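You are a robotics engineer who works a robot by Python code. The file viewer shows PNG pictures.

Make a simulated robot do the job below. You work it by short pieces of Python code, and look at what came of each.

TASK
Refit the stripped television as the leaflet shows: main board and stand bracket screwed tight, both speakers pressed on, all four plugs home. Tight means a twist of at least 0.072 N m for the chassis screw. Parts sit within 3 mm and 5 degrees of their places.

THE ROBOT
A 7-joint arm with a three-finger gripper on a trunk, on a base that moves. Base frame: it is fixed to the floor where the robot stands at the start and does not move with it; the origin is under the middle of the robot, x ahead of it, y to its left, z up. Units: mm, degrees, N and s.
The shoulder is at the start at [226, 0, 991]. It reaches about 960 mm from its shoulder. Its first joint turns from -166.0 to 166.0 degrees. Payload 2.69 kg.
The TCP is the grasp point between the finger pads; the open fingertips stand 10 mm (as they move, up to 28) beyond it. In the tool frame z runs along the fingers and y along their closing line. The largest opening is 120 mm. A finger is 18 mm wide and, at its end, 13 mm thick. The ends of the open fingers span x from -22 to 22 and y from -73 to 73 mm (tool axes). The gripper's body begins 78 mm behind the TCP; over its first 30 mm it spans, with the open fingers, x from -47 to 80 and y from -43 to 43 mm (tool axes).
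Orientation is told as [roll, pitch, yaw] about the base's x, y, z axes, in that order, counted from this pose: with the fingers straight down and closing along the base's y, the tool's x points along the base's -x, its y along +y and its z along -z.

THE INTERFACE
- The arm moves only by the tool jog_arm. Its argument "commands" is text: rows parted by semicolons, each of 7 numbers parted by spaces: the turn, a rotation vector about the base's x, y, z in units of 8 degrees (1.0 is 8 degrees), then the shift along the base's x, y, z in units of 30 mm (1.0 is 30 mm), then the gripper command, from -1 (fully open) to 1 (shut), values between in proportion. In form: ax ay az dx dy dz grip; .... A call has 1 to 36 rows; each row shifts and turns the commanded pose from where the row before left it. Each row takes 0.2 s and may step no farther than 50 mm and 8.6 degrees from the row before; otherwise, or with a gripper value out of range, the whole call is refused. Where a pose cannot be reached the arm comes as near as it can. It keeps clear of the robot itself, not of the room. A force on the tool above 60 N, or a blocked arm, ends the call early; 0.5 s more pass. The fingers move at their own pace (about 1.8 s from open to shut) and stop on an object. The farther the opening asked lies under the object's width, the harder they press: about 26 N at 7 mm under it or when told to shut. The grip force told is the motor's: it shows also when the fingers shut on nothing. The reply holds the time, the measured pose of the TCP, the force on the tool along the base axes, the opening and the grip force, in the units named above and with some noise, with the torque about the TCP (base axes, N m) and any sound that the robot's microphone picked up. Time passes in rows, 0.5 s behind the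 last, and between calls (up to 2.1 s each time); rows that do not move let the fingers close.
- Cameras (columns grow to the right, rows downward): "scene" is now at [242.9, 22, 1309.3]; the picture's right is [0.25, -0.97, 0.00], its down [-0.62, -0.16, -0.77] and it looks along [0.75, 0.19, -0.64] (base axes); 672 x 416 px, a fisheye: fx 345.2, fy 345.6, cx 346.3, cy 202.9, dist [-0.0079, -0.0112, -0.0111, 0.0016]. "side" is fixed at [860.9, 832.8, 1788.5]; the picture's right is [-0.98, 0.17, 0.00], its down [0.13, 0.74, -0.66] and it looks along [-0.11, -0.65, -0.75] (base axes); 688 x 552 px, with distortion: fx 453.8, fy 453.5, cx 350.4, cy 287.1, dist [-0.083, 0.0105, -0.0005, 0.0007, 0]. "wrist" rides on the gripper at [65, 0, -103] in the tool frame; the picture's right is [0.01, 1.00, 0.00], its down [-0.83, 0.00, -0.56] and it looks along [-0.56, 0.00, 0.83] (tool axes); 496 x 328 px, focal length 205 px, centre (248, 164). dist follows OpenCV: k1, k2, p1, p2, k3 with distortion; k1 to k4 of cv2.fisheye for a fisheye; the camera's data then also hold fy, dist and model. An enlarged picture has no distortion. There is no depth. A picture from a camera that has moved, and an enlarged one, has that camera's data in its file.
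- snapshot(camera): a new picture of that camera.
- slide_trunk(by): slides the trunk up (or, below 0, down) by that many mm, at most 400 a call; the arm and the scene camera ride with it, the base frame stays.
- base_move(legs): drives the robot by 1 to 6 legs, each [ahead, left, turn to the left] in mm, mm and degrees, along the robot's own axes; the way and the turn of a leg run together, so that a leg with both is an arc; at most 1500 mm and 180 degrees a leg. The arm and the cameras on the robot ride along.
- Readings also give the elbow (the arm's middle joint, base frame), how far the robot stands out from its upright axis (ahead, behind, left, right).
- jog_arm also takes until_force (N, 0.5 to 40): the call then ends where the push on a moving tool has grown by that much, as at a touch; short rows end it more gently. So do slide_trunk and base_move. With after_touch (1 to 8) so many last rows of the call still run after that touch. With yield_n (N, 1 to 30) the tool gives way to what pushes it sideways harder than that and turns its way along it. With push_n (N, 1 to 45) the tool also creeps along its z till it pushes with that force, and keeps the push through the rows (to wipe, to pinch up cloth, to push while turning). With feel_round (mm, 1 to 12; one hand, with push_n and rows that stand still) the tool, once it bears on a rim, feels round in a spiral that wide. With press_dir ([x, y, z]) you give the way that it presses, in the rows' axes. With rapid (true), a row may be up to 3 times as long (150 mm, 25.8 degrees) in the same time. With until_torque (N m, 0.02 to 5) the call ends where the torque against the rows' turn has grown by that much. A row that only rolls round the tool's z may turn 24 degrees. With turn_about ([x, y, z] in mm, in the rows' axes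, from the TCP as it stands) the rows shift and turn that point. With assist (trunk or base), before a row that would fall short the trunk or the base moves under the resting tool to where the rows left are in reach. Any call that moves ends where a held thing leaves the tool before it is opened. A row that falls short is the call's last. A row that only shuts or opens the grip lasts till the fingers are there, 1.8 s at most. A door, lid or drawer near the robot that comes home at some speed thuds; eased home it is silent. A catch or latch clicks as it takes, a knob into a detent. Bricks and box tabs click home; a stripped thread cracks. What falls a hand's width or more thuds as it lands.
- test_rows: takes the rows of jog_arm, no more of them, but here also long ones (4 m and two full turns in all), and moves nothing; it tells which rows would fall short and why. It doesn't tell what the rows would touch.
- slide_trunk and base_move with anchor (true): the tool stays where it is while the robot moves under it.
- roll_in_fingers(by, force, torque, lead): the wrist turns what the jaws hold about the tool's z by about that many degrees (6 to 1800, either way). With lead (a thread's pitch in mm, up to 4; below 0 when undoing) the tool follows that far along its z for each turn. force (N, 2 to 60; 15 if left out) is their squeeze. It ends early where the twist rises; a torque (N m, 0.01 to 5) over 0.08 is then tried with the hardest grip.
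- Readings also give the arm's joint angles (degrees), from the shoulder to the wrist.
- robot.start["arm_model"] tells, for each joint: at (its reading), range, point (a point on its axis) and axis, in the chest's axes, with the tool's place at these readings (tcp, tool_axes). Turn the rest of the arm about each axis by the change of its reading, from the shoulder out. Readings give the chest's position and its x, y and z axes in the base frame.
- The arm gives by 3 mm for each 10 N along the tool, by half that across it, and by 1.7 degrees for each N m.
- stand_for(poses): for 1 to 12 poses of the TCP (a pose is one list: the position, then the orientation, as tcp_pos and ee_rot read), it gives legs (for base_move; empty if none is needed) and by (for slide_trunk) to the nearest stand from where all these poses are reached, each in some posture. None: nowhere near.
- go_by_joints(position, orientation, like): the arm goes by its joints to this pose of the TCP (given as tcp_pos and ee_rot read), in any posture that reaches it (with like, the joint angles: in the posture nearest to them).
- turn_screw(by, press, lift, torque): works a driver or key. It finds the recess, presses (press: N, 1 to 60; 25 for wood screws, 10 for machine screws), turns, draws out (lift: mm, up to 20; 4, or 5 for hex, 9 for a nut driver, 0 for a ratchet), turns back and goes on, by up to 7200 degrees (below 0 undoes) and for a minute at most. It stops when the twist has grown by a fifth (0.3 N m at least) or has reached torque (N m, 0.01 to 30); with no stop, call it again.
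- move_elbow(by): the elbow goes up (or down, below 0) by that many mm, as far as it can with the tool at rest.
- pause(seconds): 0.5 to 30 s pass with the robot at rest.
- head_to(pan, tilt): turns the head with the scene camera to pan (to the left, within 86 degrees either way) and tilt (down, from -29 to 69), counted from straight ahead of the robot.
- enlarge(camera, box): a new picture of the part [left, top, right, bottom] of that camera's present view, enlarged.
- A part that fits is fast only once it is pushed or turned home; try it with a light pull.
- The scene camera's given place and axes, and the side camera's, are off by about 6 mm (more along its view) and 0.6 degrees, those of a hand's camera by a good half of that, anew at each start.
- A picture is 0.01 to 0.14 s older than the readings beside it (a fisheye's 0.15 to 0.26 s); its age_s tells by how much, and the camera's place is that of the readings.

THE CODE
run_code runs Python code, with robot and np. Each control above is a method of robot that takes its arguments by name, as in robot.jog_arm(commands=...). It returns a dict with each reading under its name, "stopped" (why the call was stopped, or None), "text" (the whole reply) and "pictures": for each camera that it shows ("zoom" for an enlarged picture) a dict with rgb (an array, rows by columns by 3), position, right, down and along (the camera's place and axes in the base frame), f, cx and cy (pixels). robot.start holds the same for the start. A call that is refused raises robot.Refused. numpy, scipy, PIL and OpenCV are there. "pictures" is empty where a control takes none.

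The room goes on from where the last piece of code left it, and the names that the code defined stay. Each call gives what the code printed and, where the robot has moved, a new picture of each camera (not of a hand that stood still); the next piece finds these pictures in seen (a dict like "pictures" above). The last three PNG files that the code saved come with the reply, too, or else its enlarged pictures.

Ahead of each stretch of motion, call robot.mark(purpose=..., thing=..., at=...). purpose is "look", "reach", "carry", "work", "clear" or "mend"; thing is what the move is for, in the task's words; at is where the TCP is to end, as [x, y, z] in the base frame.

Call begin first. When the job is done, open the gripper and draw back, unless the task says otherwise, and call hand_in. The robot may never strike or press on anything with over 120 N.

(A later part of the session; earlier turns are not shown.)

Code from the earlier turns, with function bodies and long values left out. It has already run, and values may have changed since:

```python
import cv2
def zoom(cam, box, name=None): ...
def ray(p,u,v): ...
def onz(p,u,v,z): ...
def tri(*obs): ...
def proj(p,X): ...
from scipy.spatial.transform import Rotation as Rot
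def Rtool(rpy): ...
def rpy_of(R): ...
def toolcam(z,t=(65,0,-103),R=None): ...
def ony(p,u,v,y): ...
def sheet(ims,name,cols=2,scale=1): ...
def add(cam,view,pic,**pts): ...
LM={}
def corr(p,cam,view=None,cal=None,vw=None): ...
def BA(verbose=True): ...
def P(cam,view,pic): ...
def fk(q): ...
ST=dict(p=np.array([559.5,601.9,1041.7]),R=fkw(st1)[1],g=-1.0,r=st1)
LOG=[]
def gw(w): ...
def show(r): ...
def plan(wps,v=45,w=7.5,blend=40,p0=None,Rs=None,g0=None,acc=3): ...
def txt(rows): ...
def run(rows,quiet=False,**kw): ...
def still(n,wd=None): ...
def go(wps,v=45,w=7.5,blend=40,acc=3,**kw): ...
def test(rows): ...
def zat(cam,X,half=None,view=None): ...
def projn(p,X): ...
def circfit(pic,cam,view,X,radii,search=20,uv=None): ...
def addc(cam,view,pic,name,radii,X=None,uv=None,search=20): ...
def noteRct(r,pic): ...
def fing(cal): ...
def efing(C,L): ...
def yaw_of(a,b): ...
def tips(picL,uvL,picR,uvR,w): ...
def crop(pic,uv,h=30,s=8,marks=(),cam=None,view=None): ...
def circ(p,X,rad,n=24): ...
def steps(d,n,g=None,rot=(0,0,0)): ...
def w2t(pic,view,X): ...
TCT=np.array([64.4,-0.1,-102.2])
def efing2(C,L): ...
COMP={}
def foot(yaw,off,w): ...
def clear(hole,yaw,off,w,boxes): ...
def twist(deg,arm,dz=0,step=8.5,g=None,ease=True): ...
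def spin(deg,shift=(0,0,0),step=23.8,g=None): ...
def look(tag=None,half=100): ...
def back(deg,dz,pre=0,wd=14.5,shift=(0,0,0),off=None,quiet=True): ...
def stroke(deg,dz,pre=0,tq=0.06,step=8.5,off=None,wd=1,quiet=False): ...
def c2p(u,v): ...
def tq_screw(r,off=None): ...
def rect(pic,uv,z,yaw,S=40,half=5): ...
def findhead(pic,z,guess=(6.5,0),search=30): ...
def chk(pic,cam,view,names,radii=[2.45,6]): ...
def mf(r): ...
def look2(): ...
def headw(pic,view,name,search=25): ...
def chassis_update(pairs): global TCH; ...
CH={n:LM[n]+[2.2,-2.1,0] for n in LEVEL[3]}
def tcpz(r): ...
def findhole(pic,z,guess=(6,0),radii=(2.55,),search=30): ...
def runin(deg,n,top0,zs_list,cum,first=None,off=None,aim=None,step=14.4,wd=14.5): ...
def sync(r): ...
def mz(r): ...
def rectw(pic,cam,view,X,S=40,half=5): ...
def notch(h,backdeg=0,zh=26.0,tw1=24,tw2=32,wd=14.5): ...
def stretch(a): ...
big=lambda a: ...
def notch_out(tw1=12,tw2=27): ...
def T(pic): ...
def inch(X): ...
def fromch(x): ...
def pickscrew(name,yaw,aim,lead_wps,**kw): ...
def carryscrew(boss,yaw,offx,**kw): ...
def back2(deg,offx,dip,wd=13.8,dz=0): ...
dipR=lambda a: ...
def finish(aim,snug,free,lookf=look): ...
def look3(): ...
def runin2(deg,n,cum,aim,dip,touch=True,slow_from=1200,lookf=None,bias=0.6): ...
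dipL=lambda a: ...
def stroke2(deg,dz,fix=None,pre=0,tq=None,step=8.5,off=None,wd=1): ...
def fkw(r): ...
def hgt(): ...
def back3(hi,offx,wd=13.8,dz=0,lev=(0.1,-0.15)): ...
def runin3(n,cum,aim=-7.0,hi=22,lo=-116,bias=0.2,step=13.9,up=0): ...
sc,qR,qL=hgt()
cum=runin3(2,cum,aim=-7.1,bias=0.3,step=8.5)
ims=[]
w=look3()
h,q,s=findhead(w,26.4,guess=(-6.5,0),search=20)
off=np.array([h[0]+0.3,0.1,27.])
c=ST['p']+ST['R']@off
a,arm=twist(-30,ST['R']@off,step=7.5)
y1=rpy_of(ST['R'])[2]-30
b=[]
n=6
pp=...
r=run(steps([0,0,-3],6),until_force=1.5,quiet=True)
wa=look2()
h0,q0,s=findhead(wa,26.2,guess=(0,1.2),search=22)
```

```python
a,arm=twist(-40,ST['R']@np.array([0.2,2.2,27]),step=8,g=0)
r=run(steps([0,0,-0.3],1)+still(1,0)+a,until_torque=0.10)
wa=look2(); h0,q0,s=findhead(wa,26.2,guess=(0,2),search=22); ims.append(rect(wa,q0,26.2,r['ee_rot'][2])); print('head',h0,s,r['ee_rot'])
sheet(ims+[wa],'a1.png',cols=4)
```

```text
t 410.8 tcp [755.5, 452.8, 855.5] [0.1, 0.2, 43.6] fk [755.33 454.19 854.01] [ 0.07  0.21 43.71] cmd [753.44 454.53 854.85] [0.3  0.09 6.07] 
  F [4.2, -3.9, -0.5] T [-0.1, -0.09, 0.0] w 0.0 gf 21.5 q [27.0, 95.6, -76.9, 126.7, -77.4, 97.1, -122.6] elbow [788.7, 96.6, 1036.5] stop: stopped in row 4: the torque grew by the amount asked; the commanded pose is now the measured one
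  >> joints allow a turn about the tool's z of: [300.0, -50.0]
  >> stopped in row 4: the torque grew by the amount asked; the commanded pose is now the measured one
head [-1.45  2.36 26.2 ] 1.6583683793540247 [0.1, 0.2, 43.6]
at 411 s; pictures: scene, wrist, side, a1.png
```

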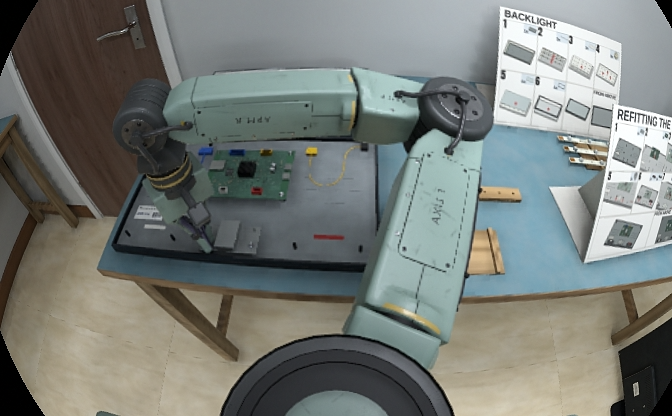

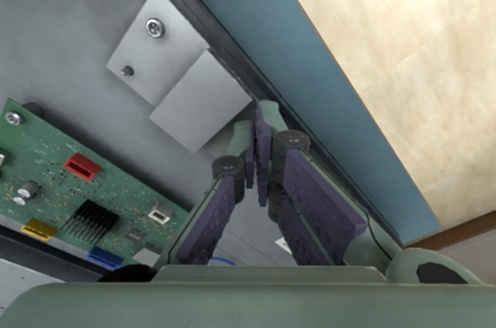

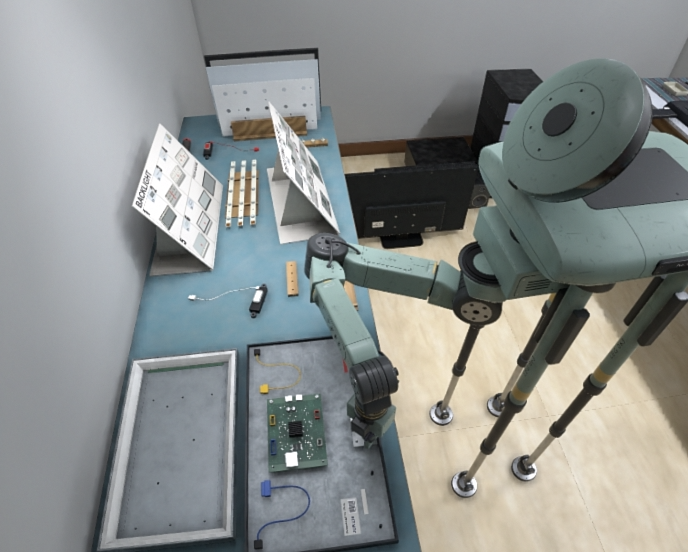

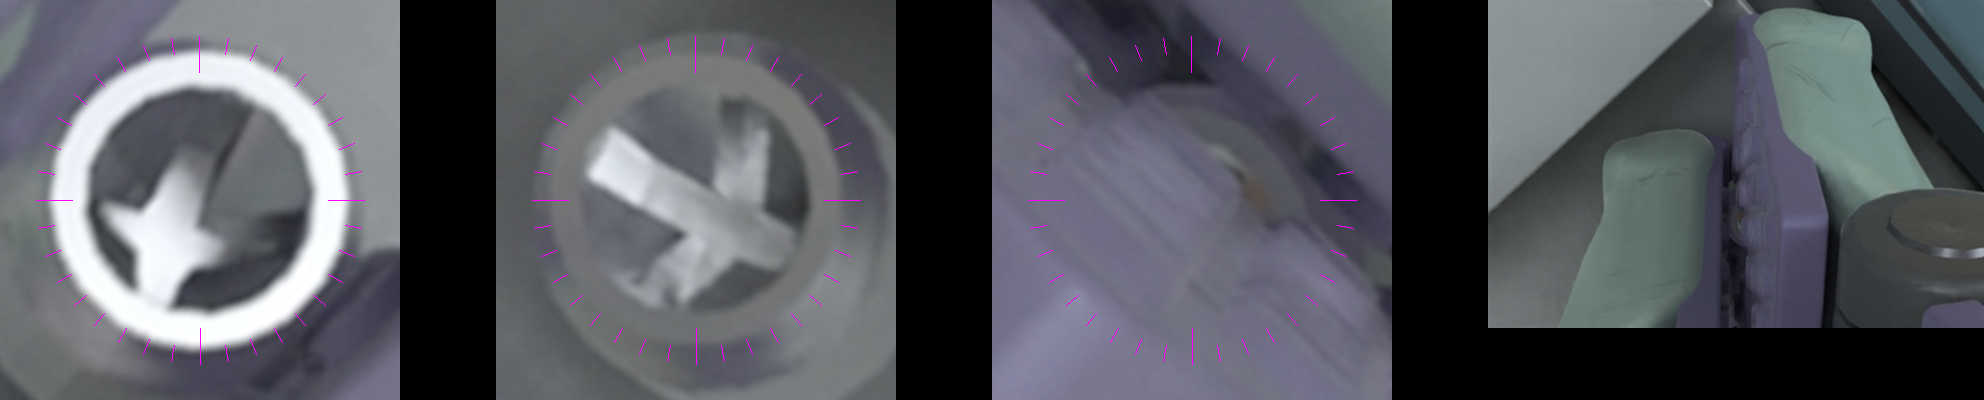

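```python
arm=ST['R']@np.array([0.2,4.5,27])
a,arm=twist(-16,arm,step=8)
r=run(a+still(2),until_torque=0.2)
print(r['text'])
```

```text
t 411.7 tcp [754.8, 453.6, 855.8] [0.0, 0.1, 27.8] fk [755.47 453.19 855.1 ] [-0.05  0.15 27.85] cmd [754.4  453.04 854.38] [ 0.08  0.2  27.66] 
  F [5.5, -3.1, 0.0] T [-0.04, -0.1, 0.04] w 0.0 gf 20.0 q [27.5, 97.1, -77.4, 126.8, -76.6, 95.8, -107.1] elbow [788.8, 94.5, 1049.2] stop: None
  >> mean force: [5.15, -3.24, 0.57]
  >> joints allow a turn about the tool's z of: [280.0, -60.0]
time: 411.7
tcp_pos: [754.8, 453.6, 855.8]
ee_rot: [0.0, 0.1, 27.8]
wrist_force: [5.5, -3.1, 0.0]
mean force: [5.15, -3.24, 0.57]
ft_torque: [-0.04, -0.1, 0.04]
gripper_width: 0.0
grasp_force: 20.0
joint angles: [27.5, 97.1, -77.4, 126.8, -76.6, 95.8, -107.1]
elbow: [788.8, 94.5, 1049.2]
joints allow a turn about the tool's z of: [280.0, -60.0]
trunk travel left (down, up): [-572.0, 41.0]
robot x, y, heading: [230.5, 224.4, -0.1]
stands out: [622.0, 306.0, 306.0, 306.0]
chest position: [356.8, 230.1, 994.7]
chest axes: [[1.0, -0.0001, -0.0003], [0.0001, 1.0, 0.0002], [0.0003, -0.0002, 1.0]]
head pan, tilt: [0.0, 52.1]
at 412 s; pictures: scene, wrist, side
```

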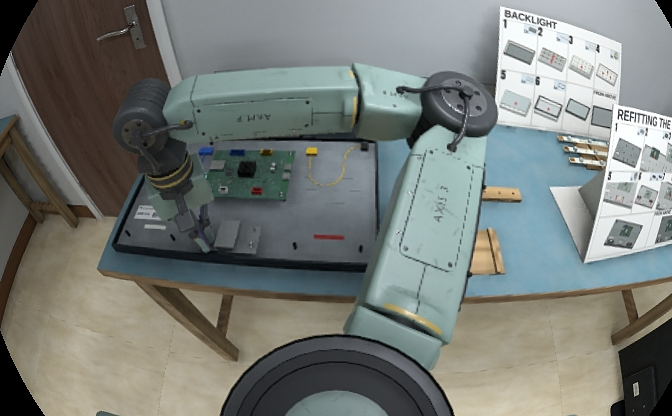

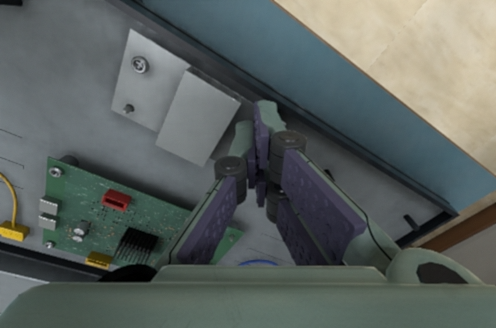

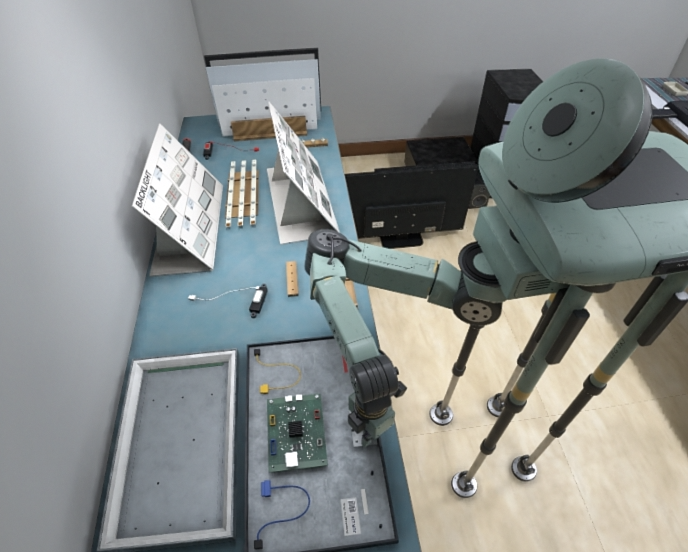

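```python
s=robot.snapshot(camera='wrist'); print(s['text'], s.keys())
for i,L in enumerate(LOG):
    r=L[2]
    if r['gripper_width']<7.5 or (r['stopped'] and 'torque' in r['stopped']): print(i,r['time'],r['tcp_pos'],r['ee_rot'][2],r['wrist_force'],r['ft_torque'],r['gripper_width'],r['grasp_force'],(r['stopped'] or '')[:40])
```

```text
taken dict_keys(['stopped', 'text', 'taken', 'pictures'])
29 107.7 [962.9, 332.8, 856.4] 11.2 [0.1, 0.9, -0.5] [-0.02, -0.02, -0.04] 8.8 17.8 stopped in row 7: the torque grew by the
32 118.1 [960.9, 325.1, 857.0] -59.4 [0.1, 0.7, 0.1] [-0.02, 0.05, -0.03] 9.0 26.0 stopped in row 11: the torque grew by th
34 123.5 [955.7, 331.2, 856.7] -75.1 [-0.7, 0.0, -1.2] [-0.01, 0.02, -0.08] 6.7 25.5 
35 126.8 [955.3, 332.9, 858.0] -111.1 [-5.9, 1.8, 0.2] [0.07, 0.12, 0.0] 4.2 22.9 
43 138.8 [955.1, 333.3, 856.5] -122.0 [0.5, 2.1, 0.6] [-0.02, 0.04, -0.01] 2.4 22.9 stopped in row 5: the torque grew by the
58 187.8 [853.1, 327.3, 860.8] -90.5 [-0.8, -1.0, -0.9] [-0.05, -0.01, -0.01] 0.0 21.2 stopped in row 5: the held thing left th
68 217.0 [848.2, 338.5, 858.0] 142.9 [-1.4, 0.8, 0.3] [0.02, -0.01, -0.04] 9.0 25.8 stopped in row 22: the torque grew by th
69 218.4 [849.4, 338.7, 856.2] 129.0 [1.1, 1.2, -0.1] [0.0, -0.02, -0.04] 9.0 25.9 stopped in row 3: the torque grew by the
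76 230.4 [856.9, 337.1, 857.0] 124.2 [4.1, 2.3, -1.1] [0.0, -0.06, -0.01] 0.0 20.0 stopped in row 5: the torque grew by the
77 232.0 [856.5, 334.3, 860.4] 99.7 [-0.7, 0.5, 0.6] [0.02, -0.02, 0.0] 0.0 21.1 stopped in row 7: the held thing left th
105 311.1 [749.4, 368.7, 857.0] -88.1 [0.2, -0.3, -0.6] [0.01, 0.07, -0.01] 8.5 25.9 stopped in row 6: the torque grew by the
108 317.4 [750.1, 377.1, 855.3] 159.8 [2.9, 4.3, -0.2] [0.06, -0.09, 0.04] 2.9 23.1 
109 319.8 [750.2, 374.3, 862.2] 120.1 [-0.1, -0.1, 0.3] [0.01, 0.01, -0.01] 6.9 0.1 
112 325.5 [870.0, -108.2, 845.0] -74.9 [0.6, 0.4, 4.1] [0.01, -0.04, 0.04] 0.0 18.9 
122 345.5 [747.8, 451.1, 857.5] 46.6 [-0.1, 1.0, -0.7] [0.06, 0.03, 0.03] 8.9 25.8 stopped in row 5: the torque grew by the
126 355.3 [749.0, 460.8, 855.3] -48.7 [-1.3, -0.9, 0.1] [-0.02, -0.01, 0.0] 9.4 25.9 stopped in row 9: the torque grew by the
127 357.4 [755.2, 462.4, 855.3] -100.8 [0.0, 0.8, 0.4] [-0.02, -0.01, 0.02] 9.4 25.5 stopped in row 6: the torque grew by the
129 364.3 [754.9, 462.1, 853.5] -112.0 [-1.9, 1.2, 0.4] [0.04, -0.03, 0.01] 9.1 25.7 stopped in row 13: the torque grew by th
143 405.2 [747.9, 460.3, 855.4] -44.0 [0.2, 0.0, 0.2] [0.01, -0.05, -0.01] 8.8 26.2 stopped in row 11: the torque grew by th
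146 410.8 [755.5, 452.8, 855.5] 43.6 [4.2, -3.9, -0.5] [-0.1, -0.09, 0.0] 0.0 21.5 stopped in row 4: the torque grew by the
147 411.7 [754.8, 453.6, 855.8] 27.8 [5.5, -3.1, 0.0] [-0.04, -0.1, 0.04] 0.0 20.0
at 412 s; pictures: none, as the robot has not moved
```

```python
tz=np.array([L[2]['ft_torque'][2] for L in LOG if L[2]['grasp_force']<1]); print('bias',tz.mean(),tz.std(),tz[-20:].mean())
r=notch_out(tw1=8,tw2=27)
wa=look2(); sb=zat('side',CH['bossbL'],half=(30,24),view='S'); sc=zat('scene',CH['bossbL'],half=(28,28))
sheet([wa,sb,sc],'a1.png',cols=3)
```

```text
bias -0.006521739130434784 0.02364140846220619 -0.016
t 412.8 tcp [751.4, 453.4, 860.3] [0.2, 0.0, 10.7] fk [752.2  453.78 859.31] [ 0.13  0.04 10.63] cmd [751.74 452.38 861.38] [ 0.08  0.2  -7.34] 
  F [-0.1, 0.4, -0.2] T [-0.03, 0.02, -0.03] w 0.0 gf 21.4 q [27.9, 99.1, -77.6, 127.1, -75.2, 94.1, -89.9] elbow [783.9, 96.9, 1057.9] stop: stopped in row 5: the held thing left the tool; the commanded pose is now the measured one
  >> joints allow a turn about the tool's z of: [270.0, -80.0]
  >> stopped in row 5: the held thing left the tool; the commanded pose is now the measured one
at 413 s; pictures: scene, wrist, side
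```

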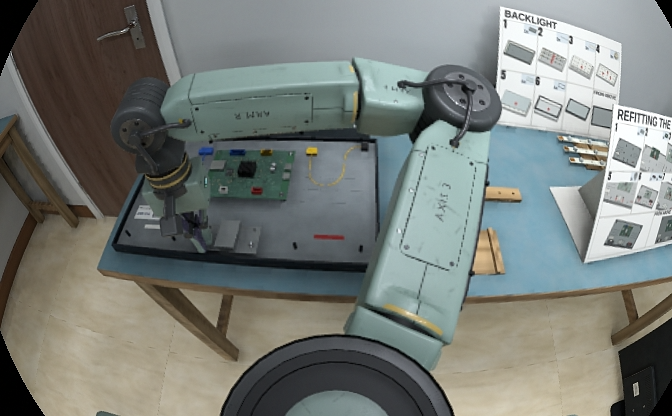

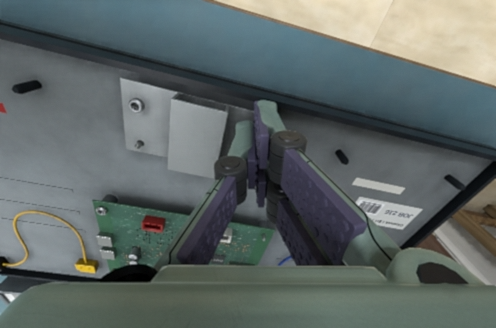

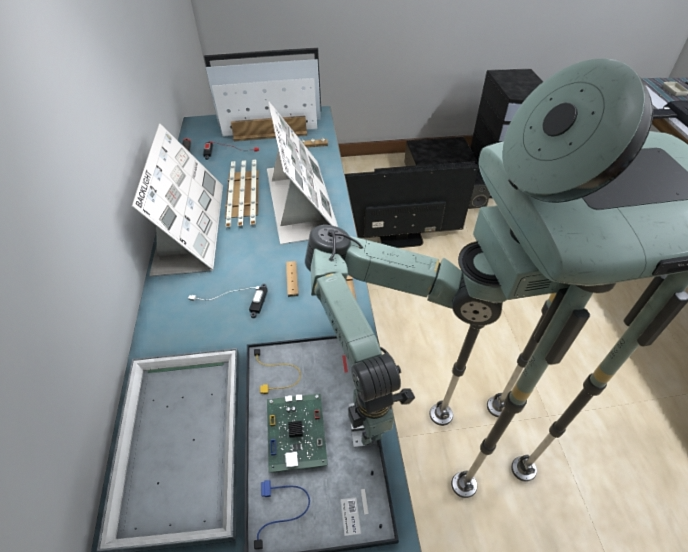

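```python
spW=(LM['rL']+LM['rR'])/2
z1=zat('side',spW,half=(30,24),view='S'); z2=zat('side',[1155,-40,803],half=(20,16),view='S'); z3=zat('side',[975,293,819],half=(20,16),view='S'); z4=zat('side',[980,525,819],half=(20,16),view='S')
sheet([z1,z2,z3,z4],'a1.png',cols=2)
z5=zat('scene',[975,293,819],half=(16,16)); z6=zat('scene',[980,525,819],half=(16,16))
sheet([z5,z6],'a2.png',cols=2)
print(LM, COMP)
```

```text
{'bFL': array([918.6 , 113.43, 800.03]), 'bFR': array([890.27,  36.29, 800.04]), 'bNL': array([890.29, 123.82, 800.07]), 'bNR': array([862.08,  46.6 , 800.03]), 'bossFR': array([958.31, 331.64, 825.03]), 'bossNR': array([852.56, 336.68, 825.12]), 'bossbL': array([750.59, 458.85, 824.98]), 'bossbR': array([746.69, 377.1 , 824.99]), 'hFL': array([806.05,  85.63, 811.98]), 'hFR': array([798.96, -66.61, 811.99]), 'hNL': array([700.28,  90.63, 812.01]), 'hNR': array([693.08, -61.43, 812.  ]), 'rL': array([993.54,  47.06, 806.58]), 'rR': array([959.05, -53.33, 806.62]), 'pinbL': array([780.31, 457.4 , 824.97]), 'pinbR': array([776.58, 375.73, 824.98]), 'pinFL': array([965.41, 483.79, 825.  ]), 'pinNL': array([859.47, 488.83, 825.08]), 's1': array([877.96, -20.83, 816.89]), 's2': array([876.05, -52.54, 816.94]), 's3': array([874.55, -84.48, 816.9 ]), 's4': array([ 873.23, -116.94,  816.88])} {'yellow': array([[ 55.32, -17.44,   9.13],
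       [ 55.25, -39.18,   9.35],
       [ 44.9 , -38.29,   9.77],
       [ 45.15, -16.66,   9.67]]), 'red': array([[-45.12, -20.64,  10.36],
       [-45.66, -38.73,  10.63],
       [-56.04, -37.3 ,  12.23],
       [-55.34, -19.3 ,  11.35]]), 'blue': array([[54.87, 50.66,  9.54],
       [54.44, 18.78, 10.51],
       [43.99, 19.46, 10.86],
       [44.5 , 51.31, 10.44]]), 'white': array([[-44.84,  43.11,   9.94],
       [-44.96,  29.04,   9.75],
       [-55.42,  30.13,  11.15],
       [-55.24,  43.96,  11.13]]), 'port1': array([[ 19.12, -71.66,   6.09],
       [ 19.  , -83.79,   6.88],
       [  4.69, -83.17,   7.86],
       [  5.02, -70.54,   7.09]]), 'port2': array([[ -4.87, -71.36,   6.01],
       [ -5.24, -83.82,   6.93],
       [-19.5 , -83.76,   6.99],
       [-19.07, -71.32,   5.96]])}
at 413 s; pictures: a1.png, a2.png
```

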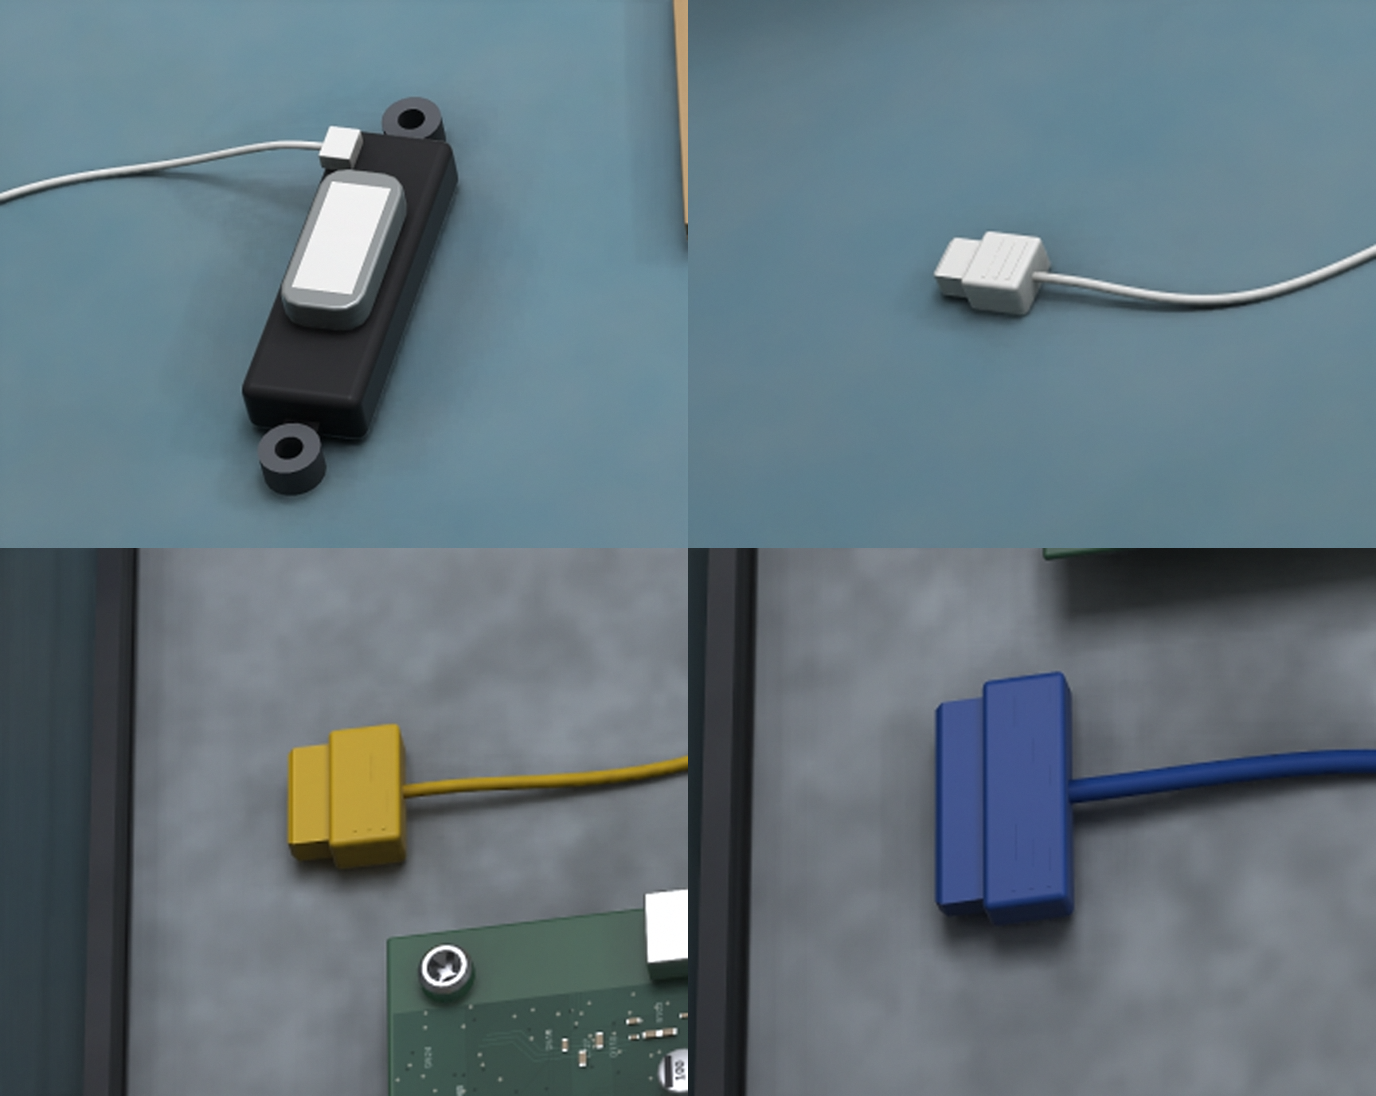

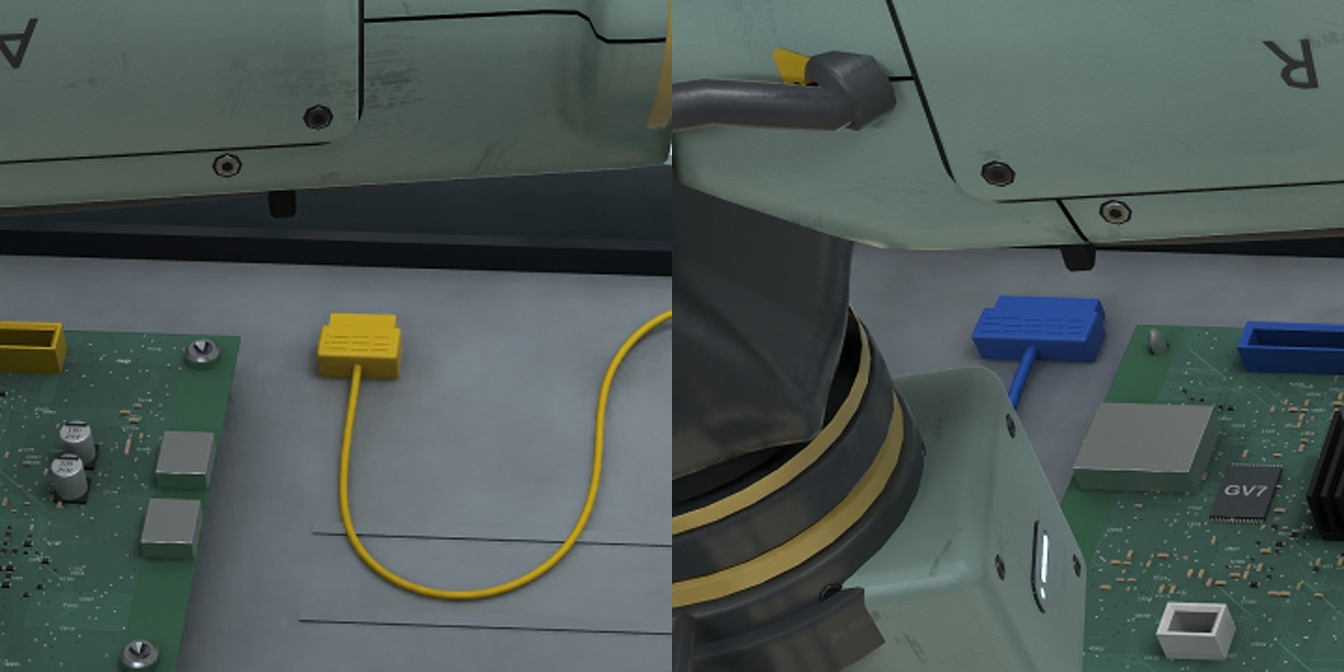

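```python
p1=P('side','S',z1)
for n in('rL','rR'):
    q,s=circfit(z1,'side','S',LM[n],[3,7],search=10); print(n,q,s,onz(p1,*q,LM[n][2]))
ax=(LM['rL']-LM['rR']); ax/=np.linalg.norm(ax); ex=np.array([ax[1],-ax[0],0]); A=np.c_[ex,ax,[0,0,1]]; print('yaw',np.degrees(np.arctan2(ex[1],ex[0])))
f=lambda u,v,z:(onz(p1,u,v,z)-[spW[0],spW[1],798.5])@A
print('ring',f(259,448,806.6),f(320,448,806.6),'hole',f(275,447,806.6),f(303,447,806.6),'ring foot',f(292,494,798.5))
print('foot',f(249,428,798.5),f(368,440,798.5))
for z in(812,814,816,818): print(z,f(242,387,z),f(364,399,z),f(455,143,z))
for z in(820,822,824): print(z,'magnet',f(292,288,z),f(352,294,z),f(391,187,z),f(334,182,z),'block',f(330,126,z),f(362,129,z),f(352,150,z),f(320,147,z))
# plugs
p3=P('side','S',z3); p5=P('scene',None,z5); p4=P('side','S',z4)
for z in(823,824,825,826):
    print(z,'Y',[onz(p3,u,v-548,z)[:2] for u,v in((329,731),(399,724),(403,836),(332,842))],'foot',onz(p3,405,863-548,815)[:2])
    print(z,'B',[onz(p4,u-688,v-548,z)[:2] for u,v in((984,681),(1064,672),(1070,893),(985,902))],'foot',onz(p4,1072-688,916-548,815)[:2])
print('noseY',[onz(p3,u,v-548,823.5)[:2] for u,v in((289,748),(329,744),(330,841),(290,845))])
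print('noseB',[onz(p4,u-688,v-548,823.5)[:2] for u,v in((936,704),(983,698),(984,899),(937,904))])
p2=P('side','S',z2); print('W',[onz(p2,u-688,v,808.5)[:2] for u,v in((986,231),(1041,235),(1021,287),(964,281))],[onz(p2,u-688,v,807)[:2] for u,v in((950,237),(934,276),(964,279))])
```

```text
rL [290.43 447.39] 4.392958837231216 [993.43  47.08 806.58]
rR [412.52 118.38] 4.329973905582918 [959.1  -53.42 806.62]
yaw -18.958807867851387
ring [ 7.28 54.43  8.1 ] [-7.17 52.13  8.1 ] hole [ 3.58 53.54  8.1 ] [-3.06 52.48  8.1 ] ring foot [-1.53 60.83  0.  ]
foot [14.64 43.13  0.  ] [-14.92  42.15   0.  ]
812 [14.72 41.06 13.5 ] [-15.35  40.    13.5 ] [-14.79 -42.44  13.5 ]
814 [13.92 42.53 15.5 ] [-16.09  41.47  15.5 ] [-15.52 -40.8   15.5 ]
816 [13.13 43.99 17.5 ] [-16.82  42.93  17.5 ] [-16.26 -39.17  17.5 ]
818 [12.33 45.45 19.5 ] [-17.56  44.4   19.5 ] [-16.99 -37.53  19.5 ]
820 magnet [ 8.68 15.51 21.5 ] [-6.25 15.04 21.5 ] [ -6.03 -19.47  21.5 ] [  8.34 -18.83  21.5 ] block [ 14.61 -36.44  21.5 ] [  6.44 -36.73  21.5 ] [  6.93 -29.64  21.5 ] [ 15.07 -29.34  21.5 ]
822 magnet [ 7.89 17.04 23.5 ] [-7.01 16.57 23.5 ] [ -6.79 -17.87  23.5 ] [  7.55 -17.23  23.5 ] block [ 13.8 -34.8  23.5] [  5.65 -35.1   23.5 ] [  6.14 -28.02  23.5 ] [ 14.26 -27.72  23.5 ]
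824 magnet [ 7.1  18.57 25.5 ] [-7.77 18.1  25.5 ] [ -7.55 -16.27  25.5 ] [  6.76 -15.63  25.5 ] block [ 13.   -33.17  25.5 ] [  4.87 -33.46  25.5 ] [  5.35 -26.4   25.5 ] [ 13.46 -26.1   25.5 ]
823 Y [array([977.27, 277.54]), array([965.45, 278.27]), array([966.  , 299.52]), array([977.82, 298.57])] foot [966.76 300.21]
823 B [array([987.54, 504.43]), array([975.89, 505.2 ]), array([976.85, 536.12]), array([988.96, 535.21])] foot [977.65 536.86]
824 Y [array([977.15, 278.11]), array([965.35, 278.84]), array([965.89, 300.08]), array([977.7 , 299.12])] foot [966.76 300.21]
824 B [array([987.42, 504.77]), array([975.78, 505.54]), array([976.74, 536.42]), array([988.83, 535.52])] foot [977.65 536.86]
825 Y [array([977.04, 278.69]), array([965.25, 279.42]), array([965.79, 300.63]), array([977.59, 299.68])] foot [966.76 300.21]
825 B [array([987.29, 505.11]), array([975.67, 505.88]), array([976.62, 536.73]), array([988.71, 535.83])] foot [977.65 536.86]
826 Y [array([976.93, 279.27]), array([965.15, 279.99]), array([965.69, 301.18]), array([977.47, 300.23])] foot [966.76 300.21]
826 B [array([987.17, 505.45]), array([975.56, 506.22]), array([976.51, 537.04]), array([988.58, 536.14])] foot [977.65 536.86]
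noseY [array([984.06, 279.89]), array([977.33, 280.31]), array([978.08, 298.6 ]), array([984.73, 298.18])]
noseB [array([994.57, 506.63]), array([987.75, 506.98]), array([989.01, 534.93]), array([995.7 , 534.43])]
W [array([1164.42,  -50.76]), array([1153.44,  -47.77]), array([1156.75,  -34.54]), array([1168.08,  -38.11])] [array([1171.96,  -51.74]), array([1174.55,  -41.82]), array([1168.57,  -39.98])]
at 413 s; pictures: none, as the robot has not moved
```

```python
pw1,pw2=fromch([7,111.3,6]),fromch([7,217.3,6]); print(pw1,pw2)
z1=zat('side',(pw1+pw2)/2,half=(36,29),view='S'); z2=zat('scene',(pw1+pw2)/2,half=(36,36))
p1=P('side','S',z1); p2=P('scene',None,z2)
def mark_on(z,p,Xs,rad=2.75):
    a=z['rgb'].copy()
    for X in Xs:
        for q in circ(p,X,rad,12): cv2.circle(a,(int(q[0]),int(q[1])),0,(255,0,255),-1)
    return a
wz=zoom('wrist',[310,100,496,223])
sheet([mark_on(z1,p1,[pw1,pw2,pw1-[0,0,16],pw2-[0,0,16]]),mark_on(z2,p2,[pw1,pw2,pw1-[0,0,16],pw2-[0,0,16]]),wz],'a1.png',cols=3)
```

```text
[763.36 526.75 830.98] [768.64 632.62 830.98]
at 413 s; pictures: none, as the robot has not moved
```

```python
sheet([mark_on(z1,p1,[pw1,pw2,pw1-[0,0,16],pw2-[0,0,16]]),mark_on(z2,p2,[pw1,pw2,pw1-[0,0,16],pw2-[0,0,16]]),wz,sb],'a1.png',cols=2)
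```

```text
at 413 s; pictures: a1.png
```

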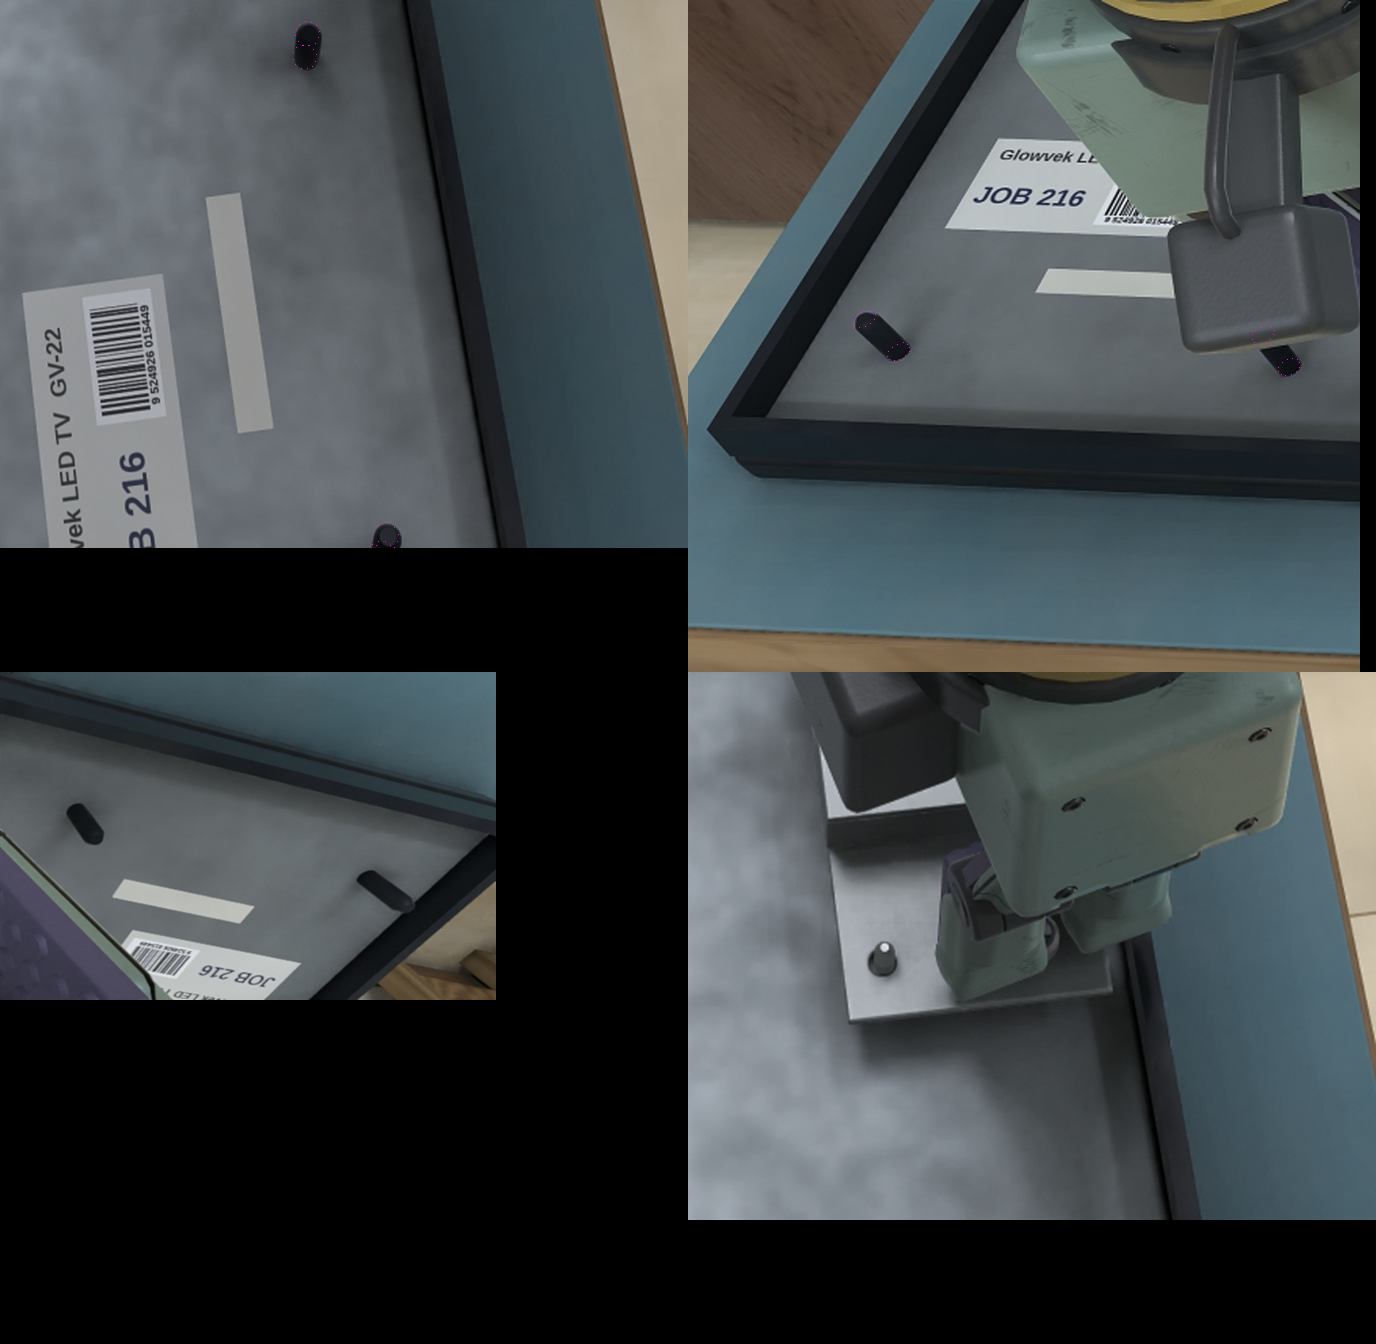

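```python
print('rim foot',inch(onz(p1,448,274,815)),'top inner',[inch(onz(p1,457,274,z)) for z in(822.4,826,828)],'outer',inch(onz(p1,478,274,822.4)))
print('scene: top inner',[inch(onz(p2,1000-688,427,z)) for z in(822.4,826,828)])
# far-left inner corner line of the rim: floor edge and top edge
print(inch(onz(p2,900-688,203,815)),[inch(onz(p2,872-688,203,z)) for z in(822.4,826,828)])
yW=-18.96-90; gp=np.array([spW[0],spW[1],798.5+5+30.8])
rows=plan([(ST['p']+[10,-10,55],None,44),(gp+[-25,70,75],[0,0,yW+15],44),(gp+[0,0,45],[0,0,yW],44)]); print(len(rows)); test(rows)
```

```text
rim foot [-17.77 162.62  -9.98] top inner [array([-18.91, 164.85,  -2.58]), array([-18.48, 165.81,   1.02]), array([-18.24, 166.34,   3.02])] outer [-23.6  165.44  -2.58]
scene: top inner [array([-18.4 , 173.68,  -2.58]), array([-20.35, 170.82,   1.02]), array([-21.43, 169.22,   3.02])]
[ 55.11 241.22  -9.98] [array([ 49.69, 242.12,  -2.58]), array([ 47.23, 238.73,   1.02]), array([ 45.86, 236.85,   3.02])]
20
20 every row is in reach
at 413 s; pictures: scene, wrist, side
```

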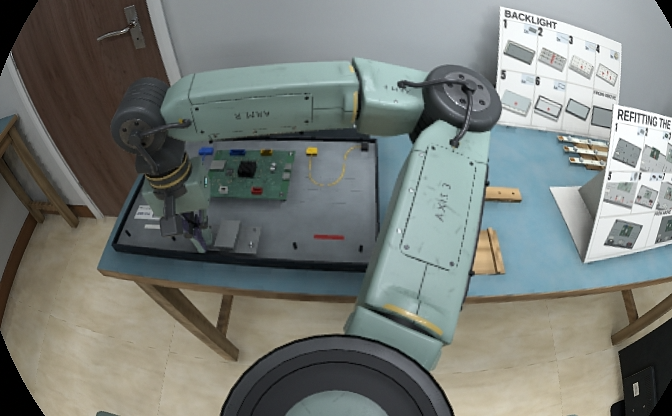

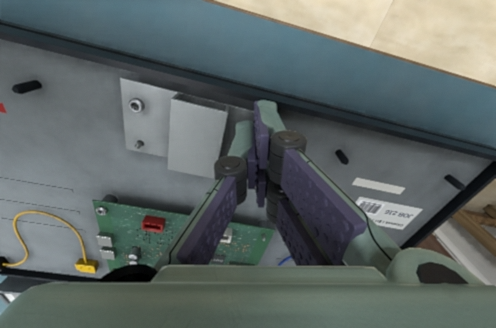

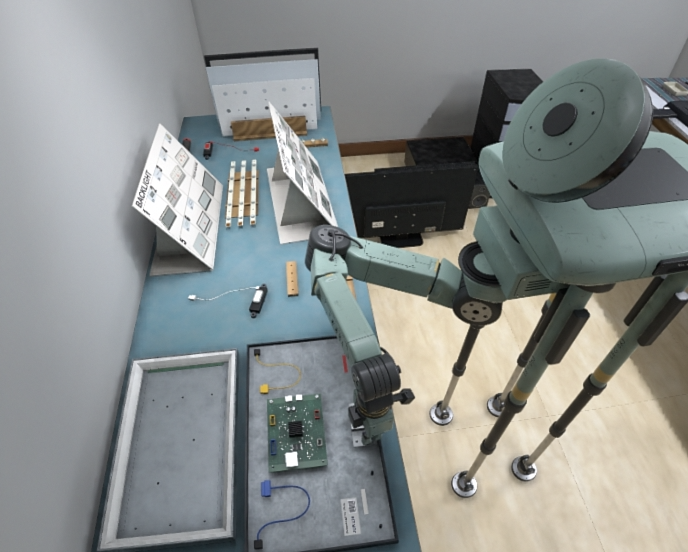

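```python
gp=np.array([spW[0],spW[1],798.5+15+1.2+30.0])
robot.mark(purpose='reach',thing='white speaker',at=[float(x) for x in gp])
r=go([(ST['p']+[6,-6,55],None,34),(gp+[-22,60,70],[0,0,yW+12],34),(gp+[0,0,25],[0,0,yW],34)])
wa=robot.snapshot(camera='wrist')['pictures']['wrist']
sb=zat('side',(CH['bossbL']+CH['bossbR'])/2,half=(30,24),view='S'); chk(sb,'side','S',['bossbL','bossbR'],radii=[2.85,3.68])
sL=zat('side',CH['bossbL'],half=(8,6),view='S')
wz=zoom('wrist',[130,0,370,200])
sheet([rectw(sL,'side','S',CH['bossbL']+[0,0,5.5]),ims[1],ims[0],wz],'a1.png',cols=4)
```

```text
t 417.3 tcp [976.9, -3.5, 867.7] [0.0, 0.2, -109.1] fk [976.66  -3.97 868.92] [   0.05    0.14 -109.03] cmd [976.3   -3.14 869.7 ] [   0.      0.   -108.96] 
  F [-0.8, -0.1, 0.3] T [-0.02, 0.0, 0.02] w 34.1 gf 0.0 q [67.4, 102.4, -87.4, 84.4, -77.8, 93.6, -53.3] elbow [623.5, -79.8, 1075.6] stop: None
  >> joints allow a turn about the tool's z of: [230.0, -120.0]
bossbL [-0.   -2.67  0.  ] 4.5
bossbR [-0.23 -3.3   0.  ] 4.2
at 417 s; pictures: scene, wrist, side, a1.png
```

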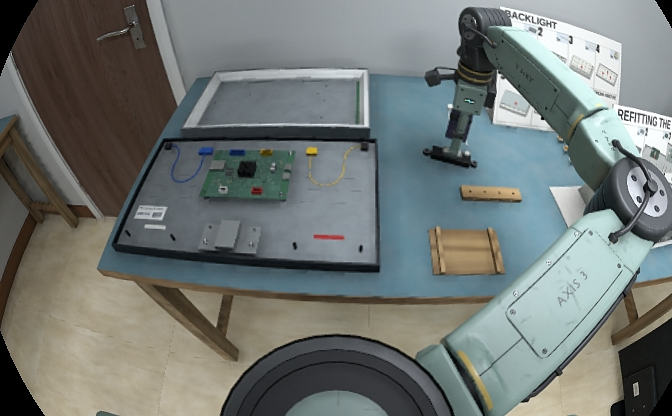

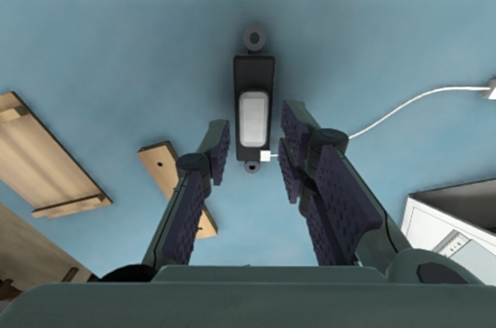

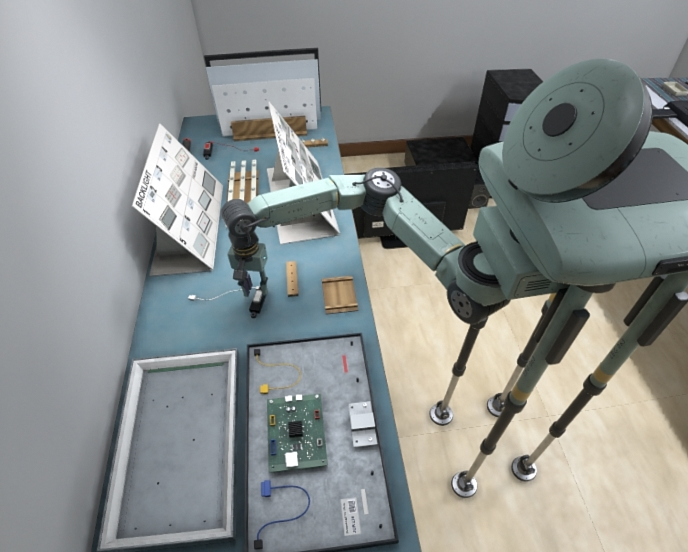

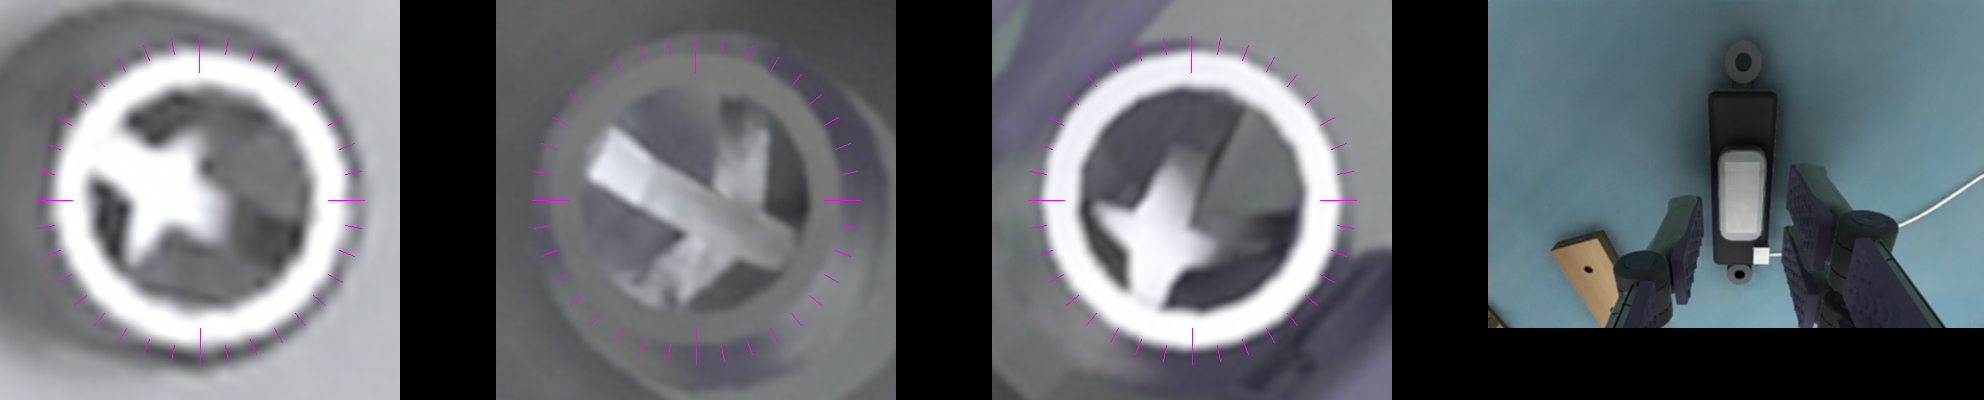

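```python
def wzoom(Xt,half=(41,27)):
    """wrist enlargement centred on a point given in the tool frame"""
    full=robot.snapshot(camera='wrist')['pictures']['wrist']; u,v=projn(T(full),np.array(Xt,float))[0]; hx,hy=half
    u=np.clip(u,hx,496-hx); v=np.clip(v,hy,328-hy); return zoom('wrist',[u-hx,v-hy,u+hx,v+hy])
def tfit(pic,Xt,radii,search=25):
    pt=toolcam(pic,TCT); pt['rgb']=pic['rgb']; q,s=circfit(pt,'wrist',None,Xt,radii,search=search); return onz(corr(pt,'wrist'),*q,Xt[2]),q,s
def rings(zt,name='a1.png'):
    out=[];im=[]
    for x in(53,-53):
        w=wzoom([x,0,zt]); X,q,s=tfit(w,[x,0,zt],[3.25,7.2]); out.append(X); print(X,round(s,1)); im.append(crop(w,q,h=90,s=3,marks=[circ(T(w),X,3.25),circ(T(w),X,7.2)]))
    d=out[0]-out[1]; print('len',np.linalg.norm(d),'ang',np.degrees(np.arctan2(d[1],d[0])),'mid',(out[0]+out[1])/2); sheet(im,name); return out
rg=rings(mz(ST['r'])-806.6)
```

```text
[53.37 -0.63 62.07] 2.6
[-52.42  -0.82  62.07] 4.7
len 105.7910996214438 ang 0.10209822971056438 mid [ 0.47 -0.73 62.07]
at 417 s; pictures: a1.png
```

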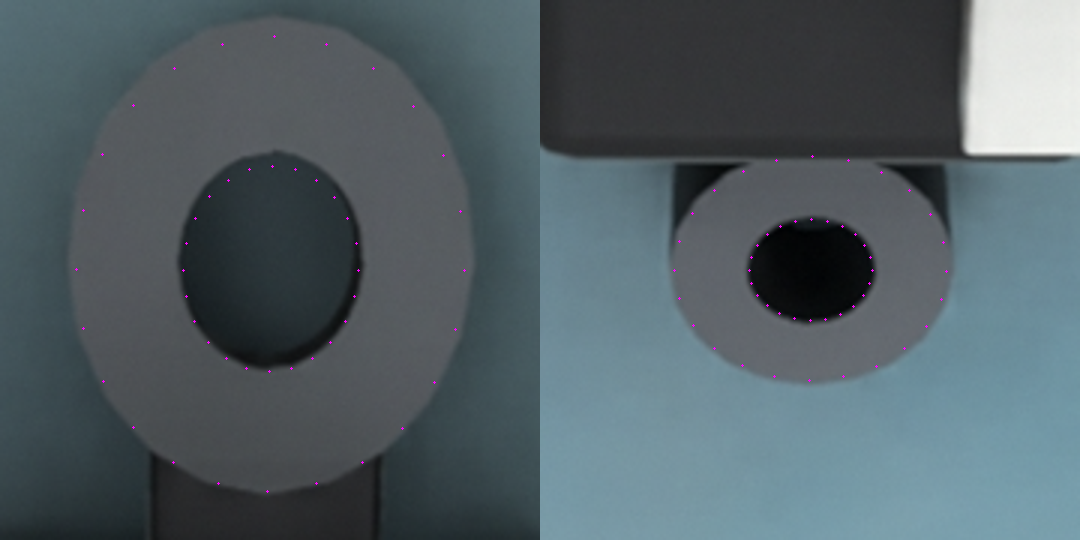

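```python
def rings(zt,name='a1.png'):
    out=[];im=[]
    for x in(53,-53):
        w=wzoom([x,0,zt]); X,q,s=tfit(w,[x,0,zt],[3.4,7.5]); out.append(X); print(X,round(s,1)); im.append(crop(w,q,h=110,s=2,marks=[circ(T(w),X,3.4),circ(T(w),X,7.5)]))
    d=out[0]-out[1]; print('len',np.linalg.norm(d),'ang',np.degrees(np.arctan2(d[1],d[0])),'mid',(out[0]+out[1])/2); sheet(im,name); return out
d=ST['R']@np.array([0.6,-0.7,23.6])
rows=plan([(ST['p']+d,None,30)],v=12)+still(1,11)
r=run(rows)
rg=rings(mz(r)-806.6)
```

```text
t 419.1 tcp [975.7, -2.6, 844.7] [0.1, 0.2, -109.1] fk [976.14  -2.88 845.52] [   0.13    0.1  -109.13] cmd [975.83  -2.34 846.1 ] [   0.      0.   -108.96] 
  F [0.2, -0.1, 0.2] T [0.03, -0.02, 0.0] w 21.1 gf 24.0 q [67.7, 100.8, -88.9, 85.8, -79.3, 91.7, -52.5] elbow [622.7, -82.8, 1065.1] stop: None
  >> joints allow a turn about the tool's z of: [230.0, -120.0]
[52.41 -0.19 38.76] 4.4
[-53.76  -0.13  38.76] 5.3
len 106.17421305698768 ang -0.03160593209273939 mid [-0.68 -0.16 38.76]
at 419 s; pictures: scene, wrist, side, a1.png
```

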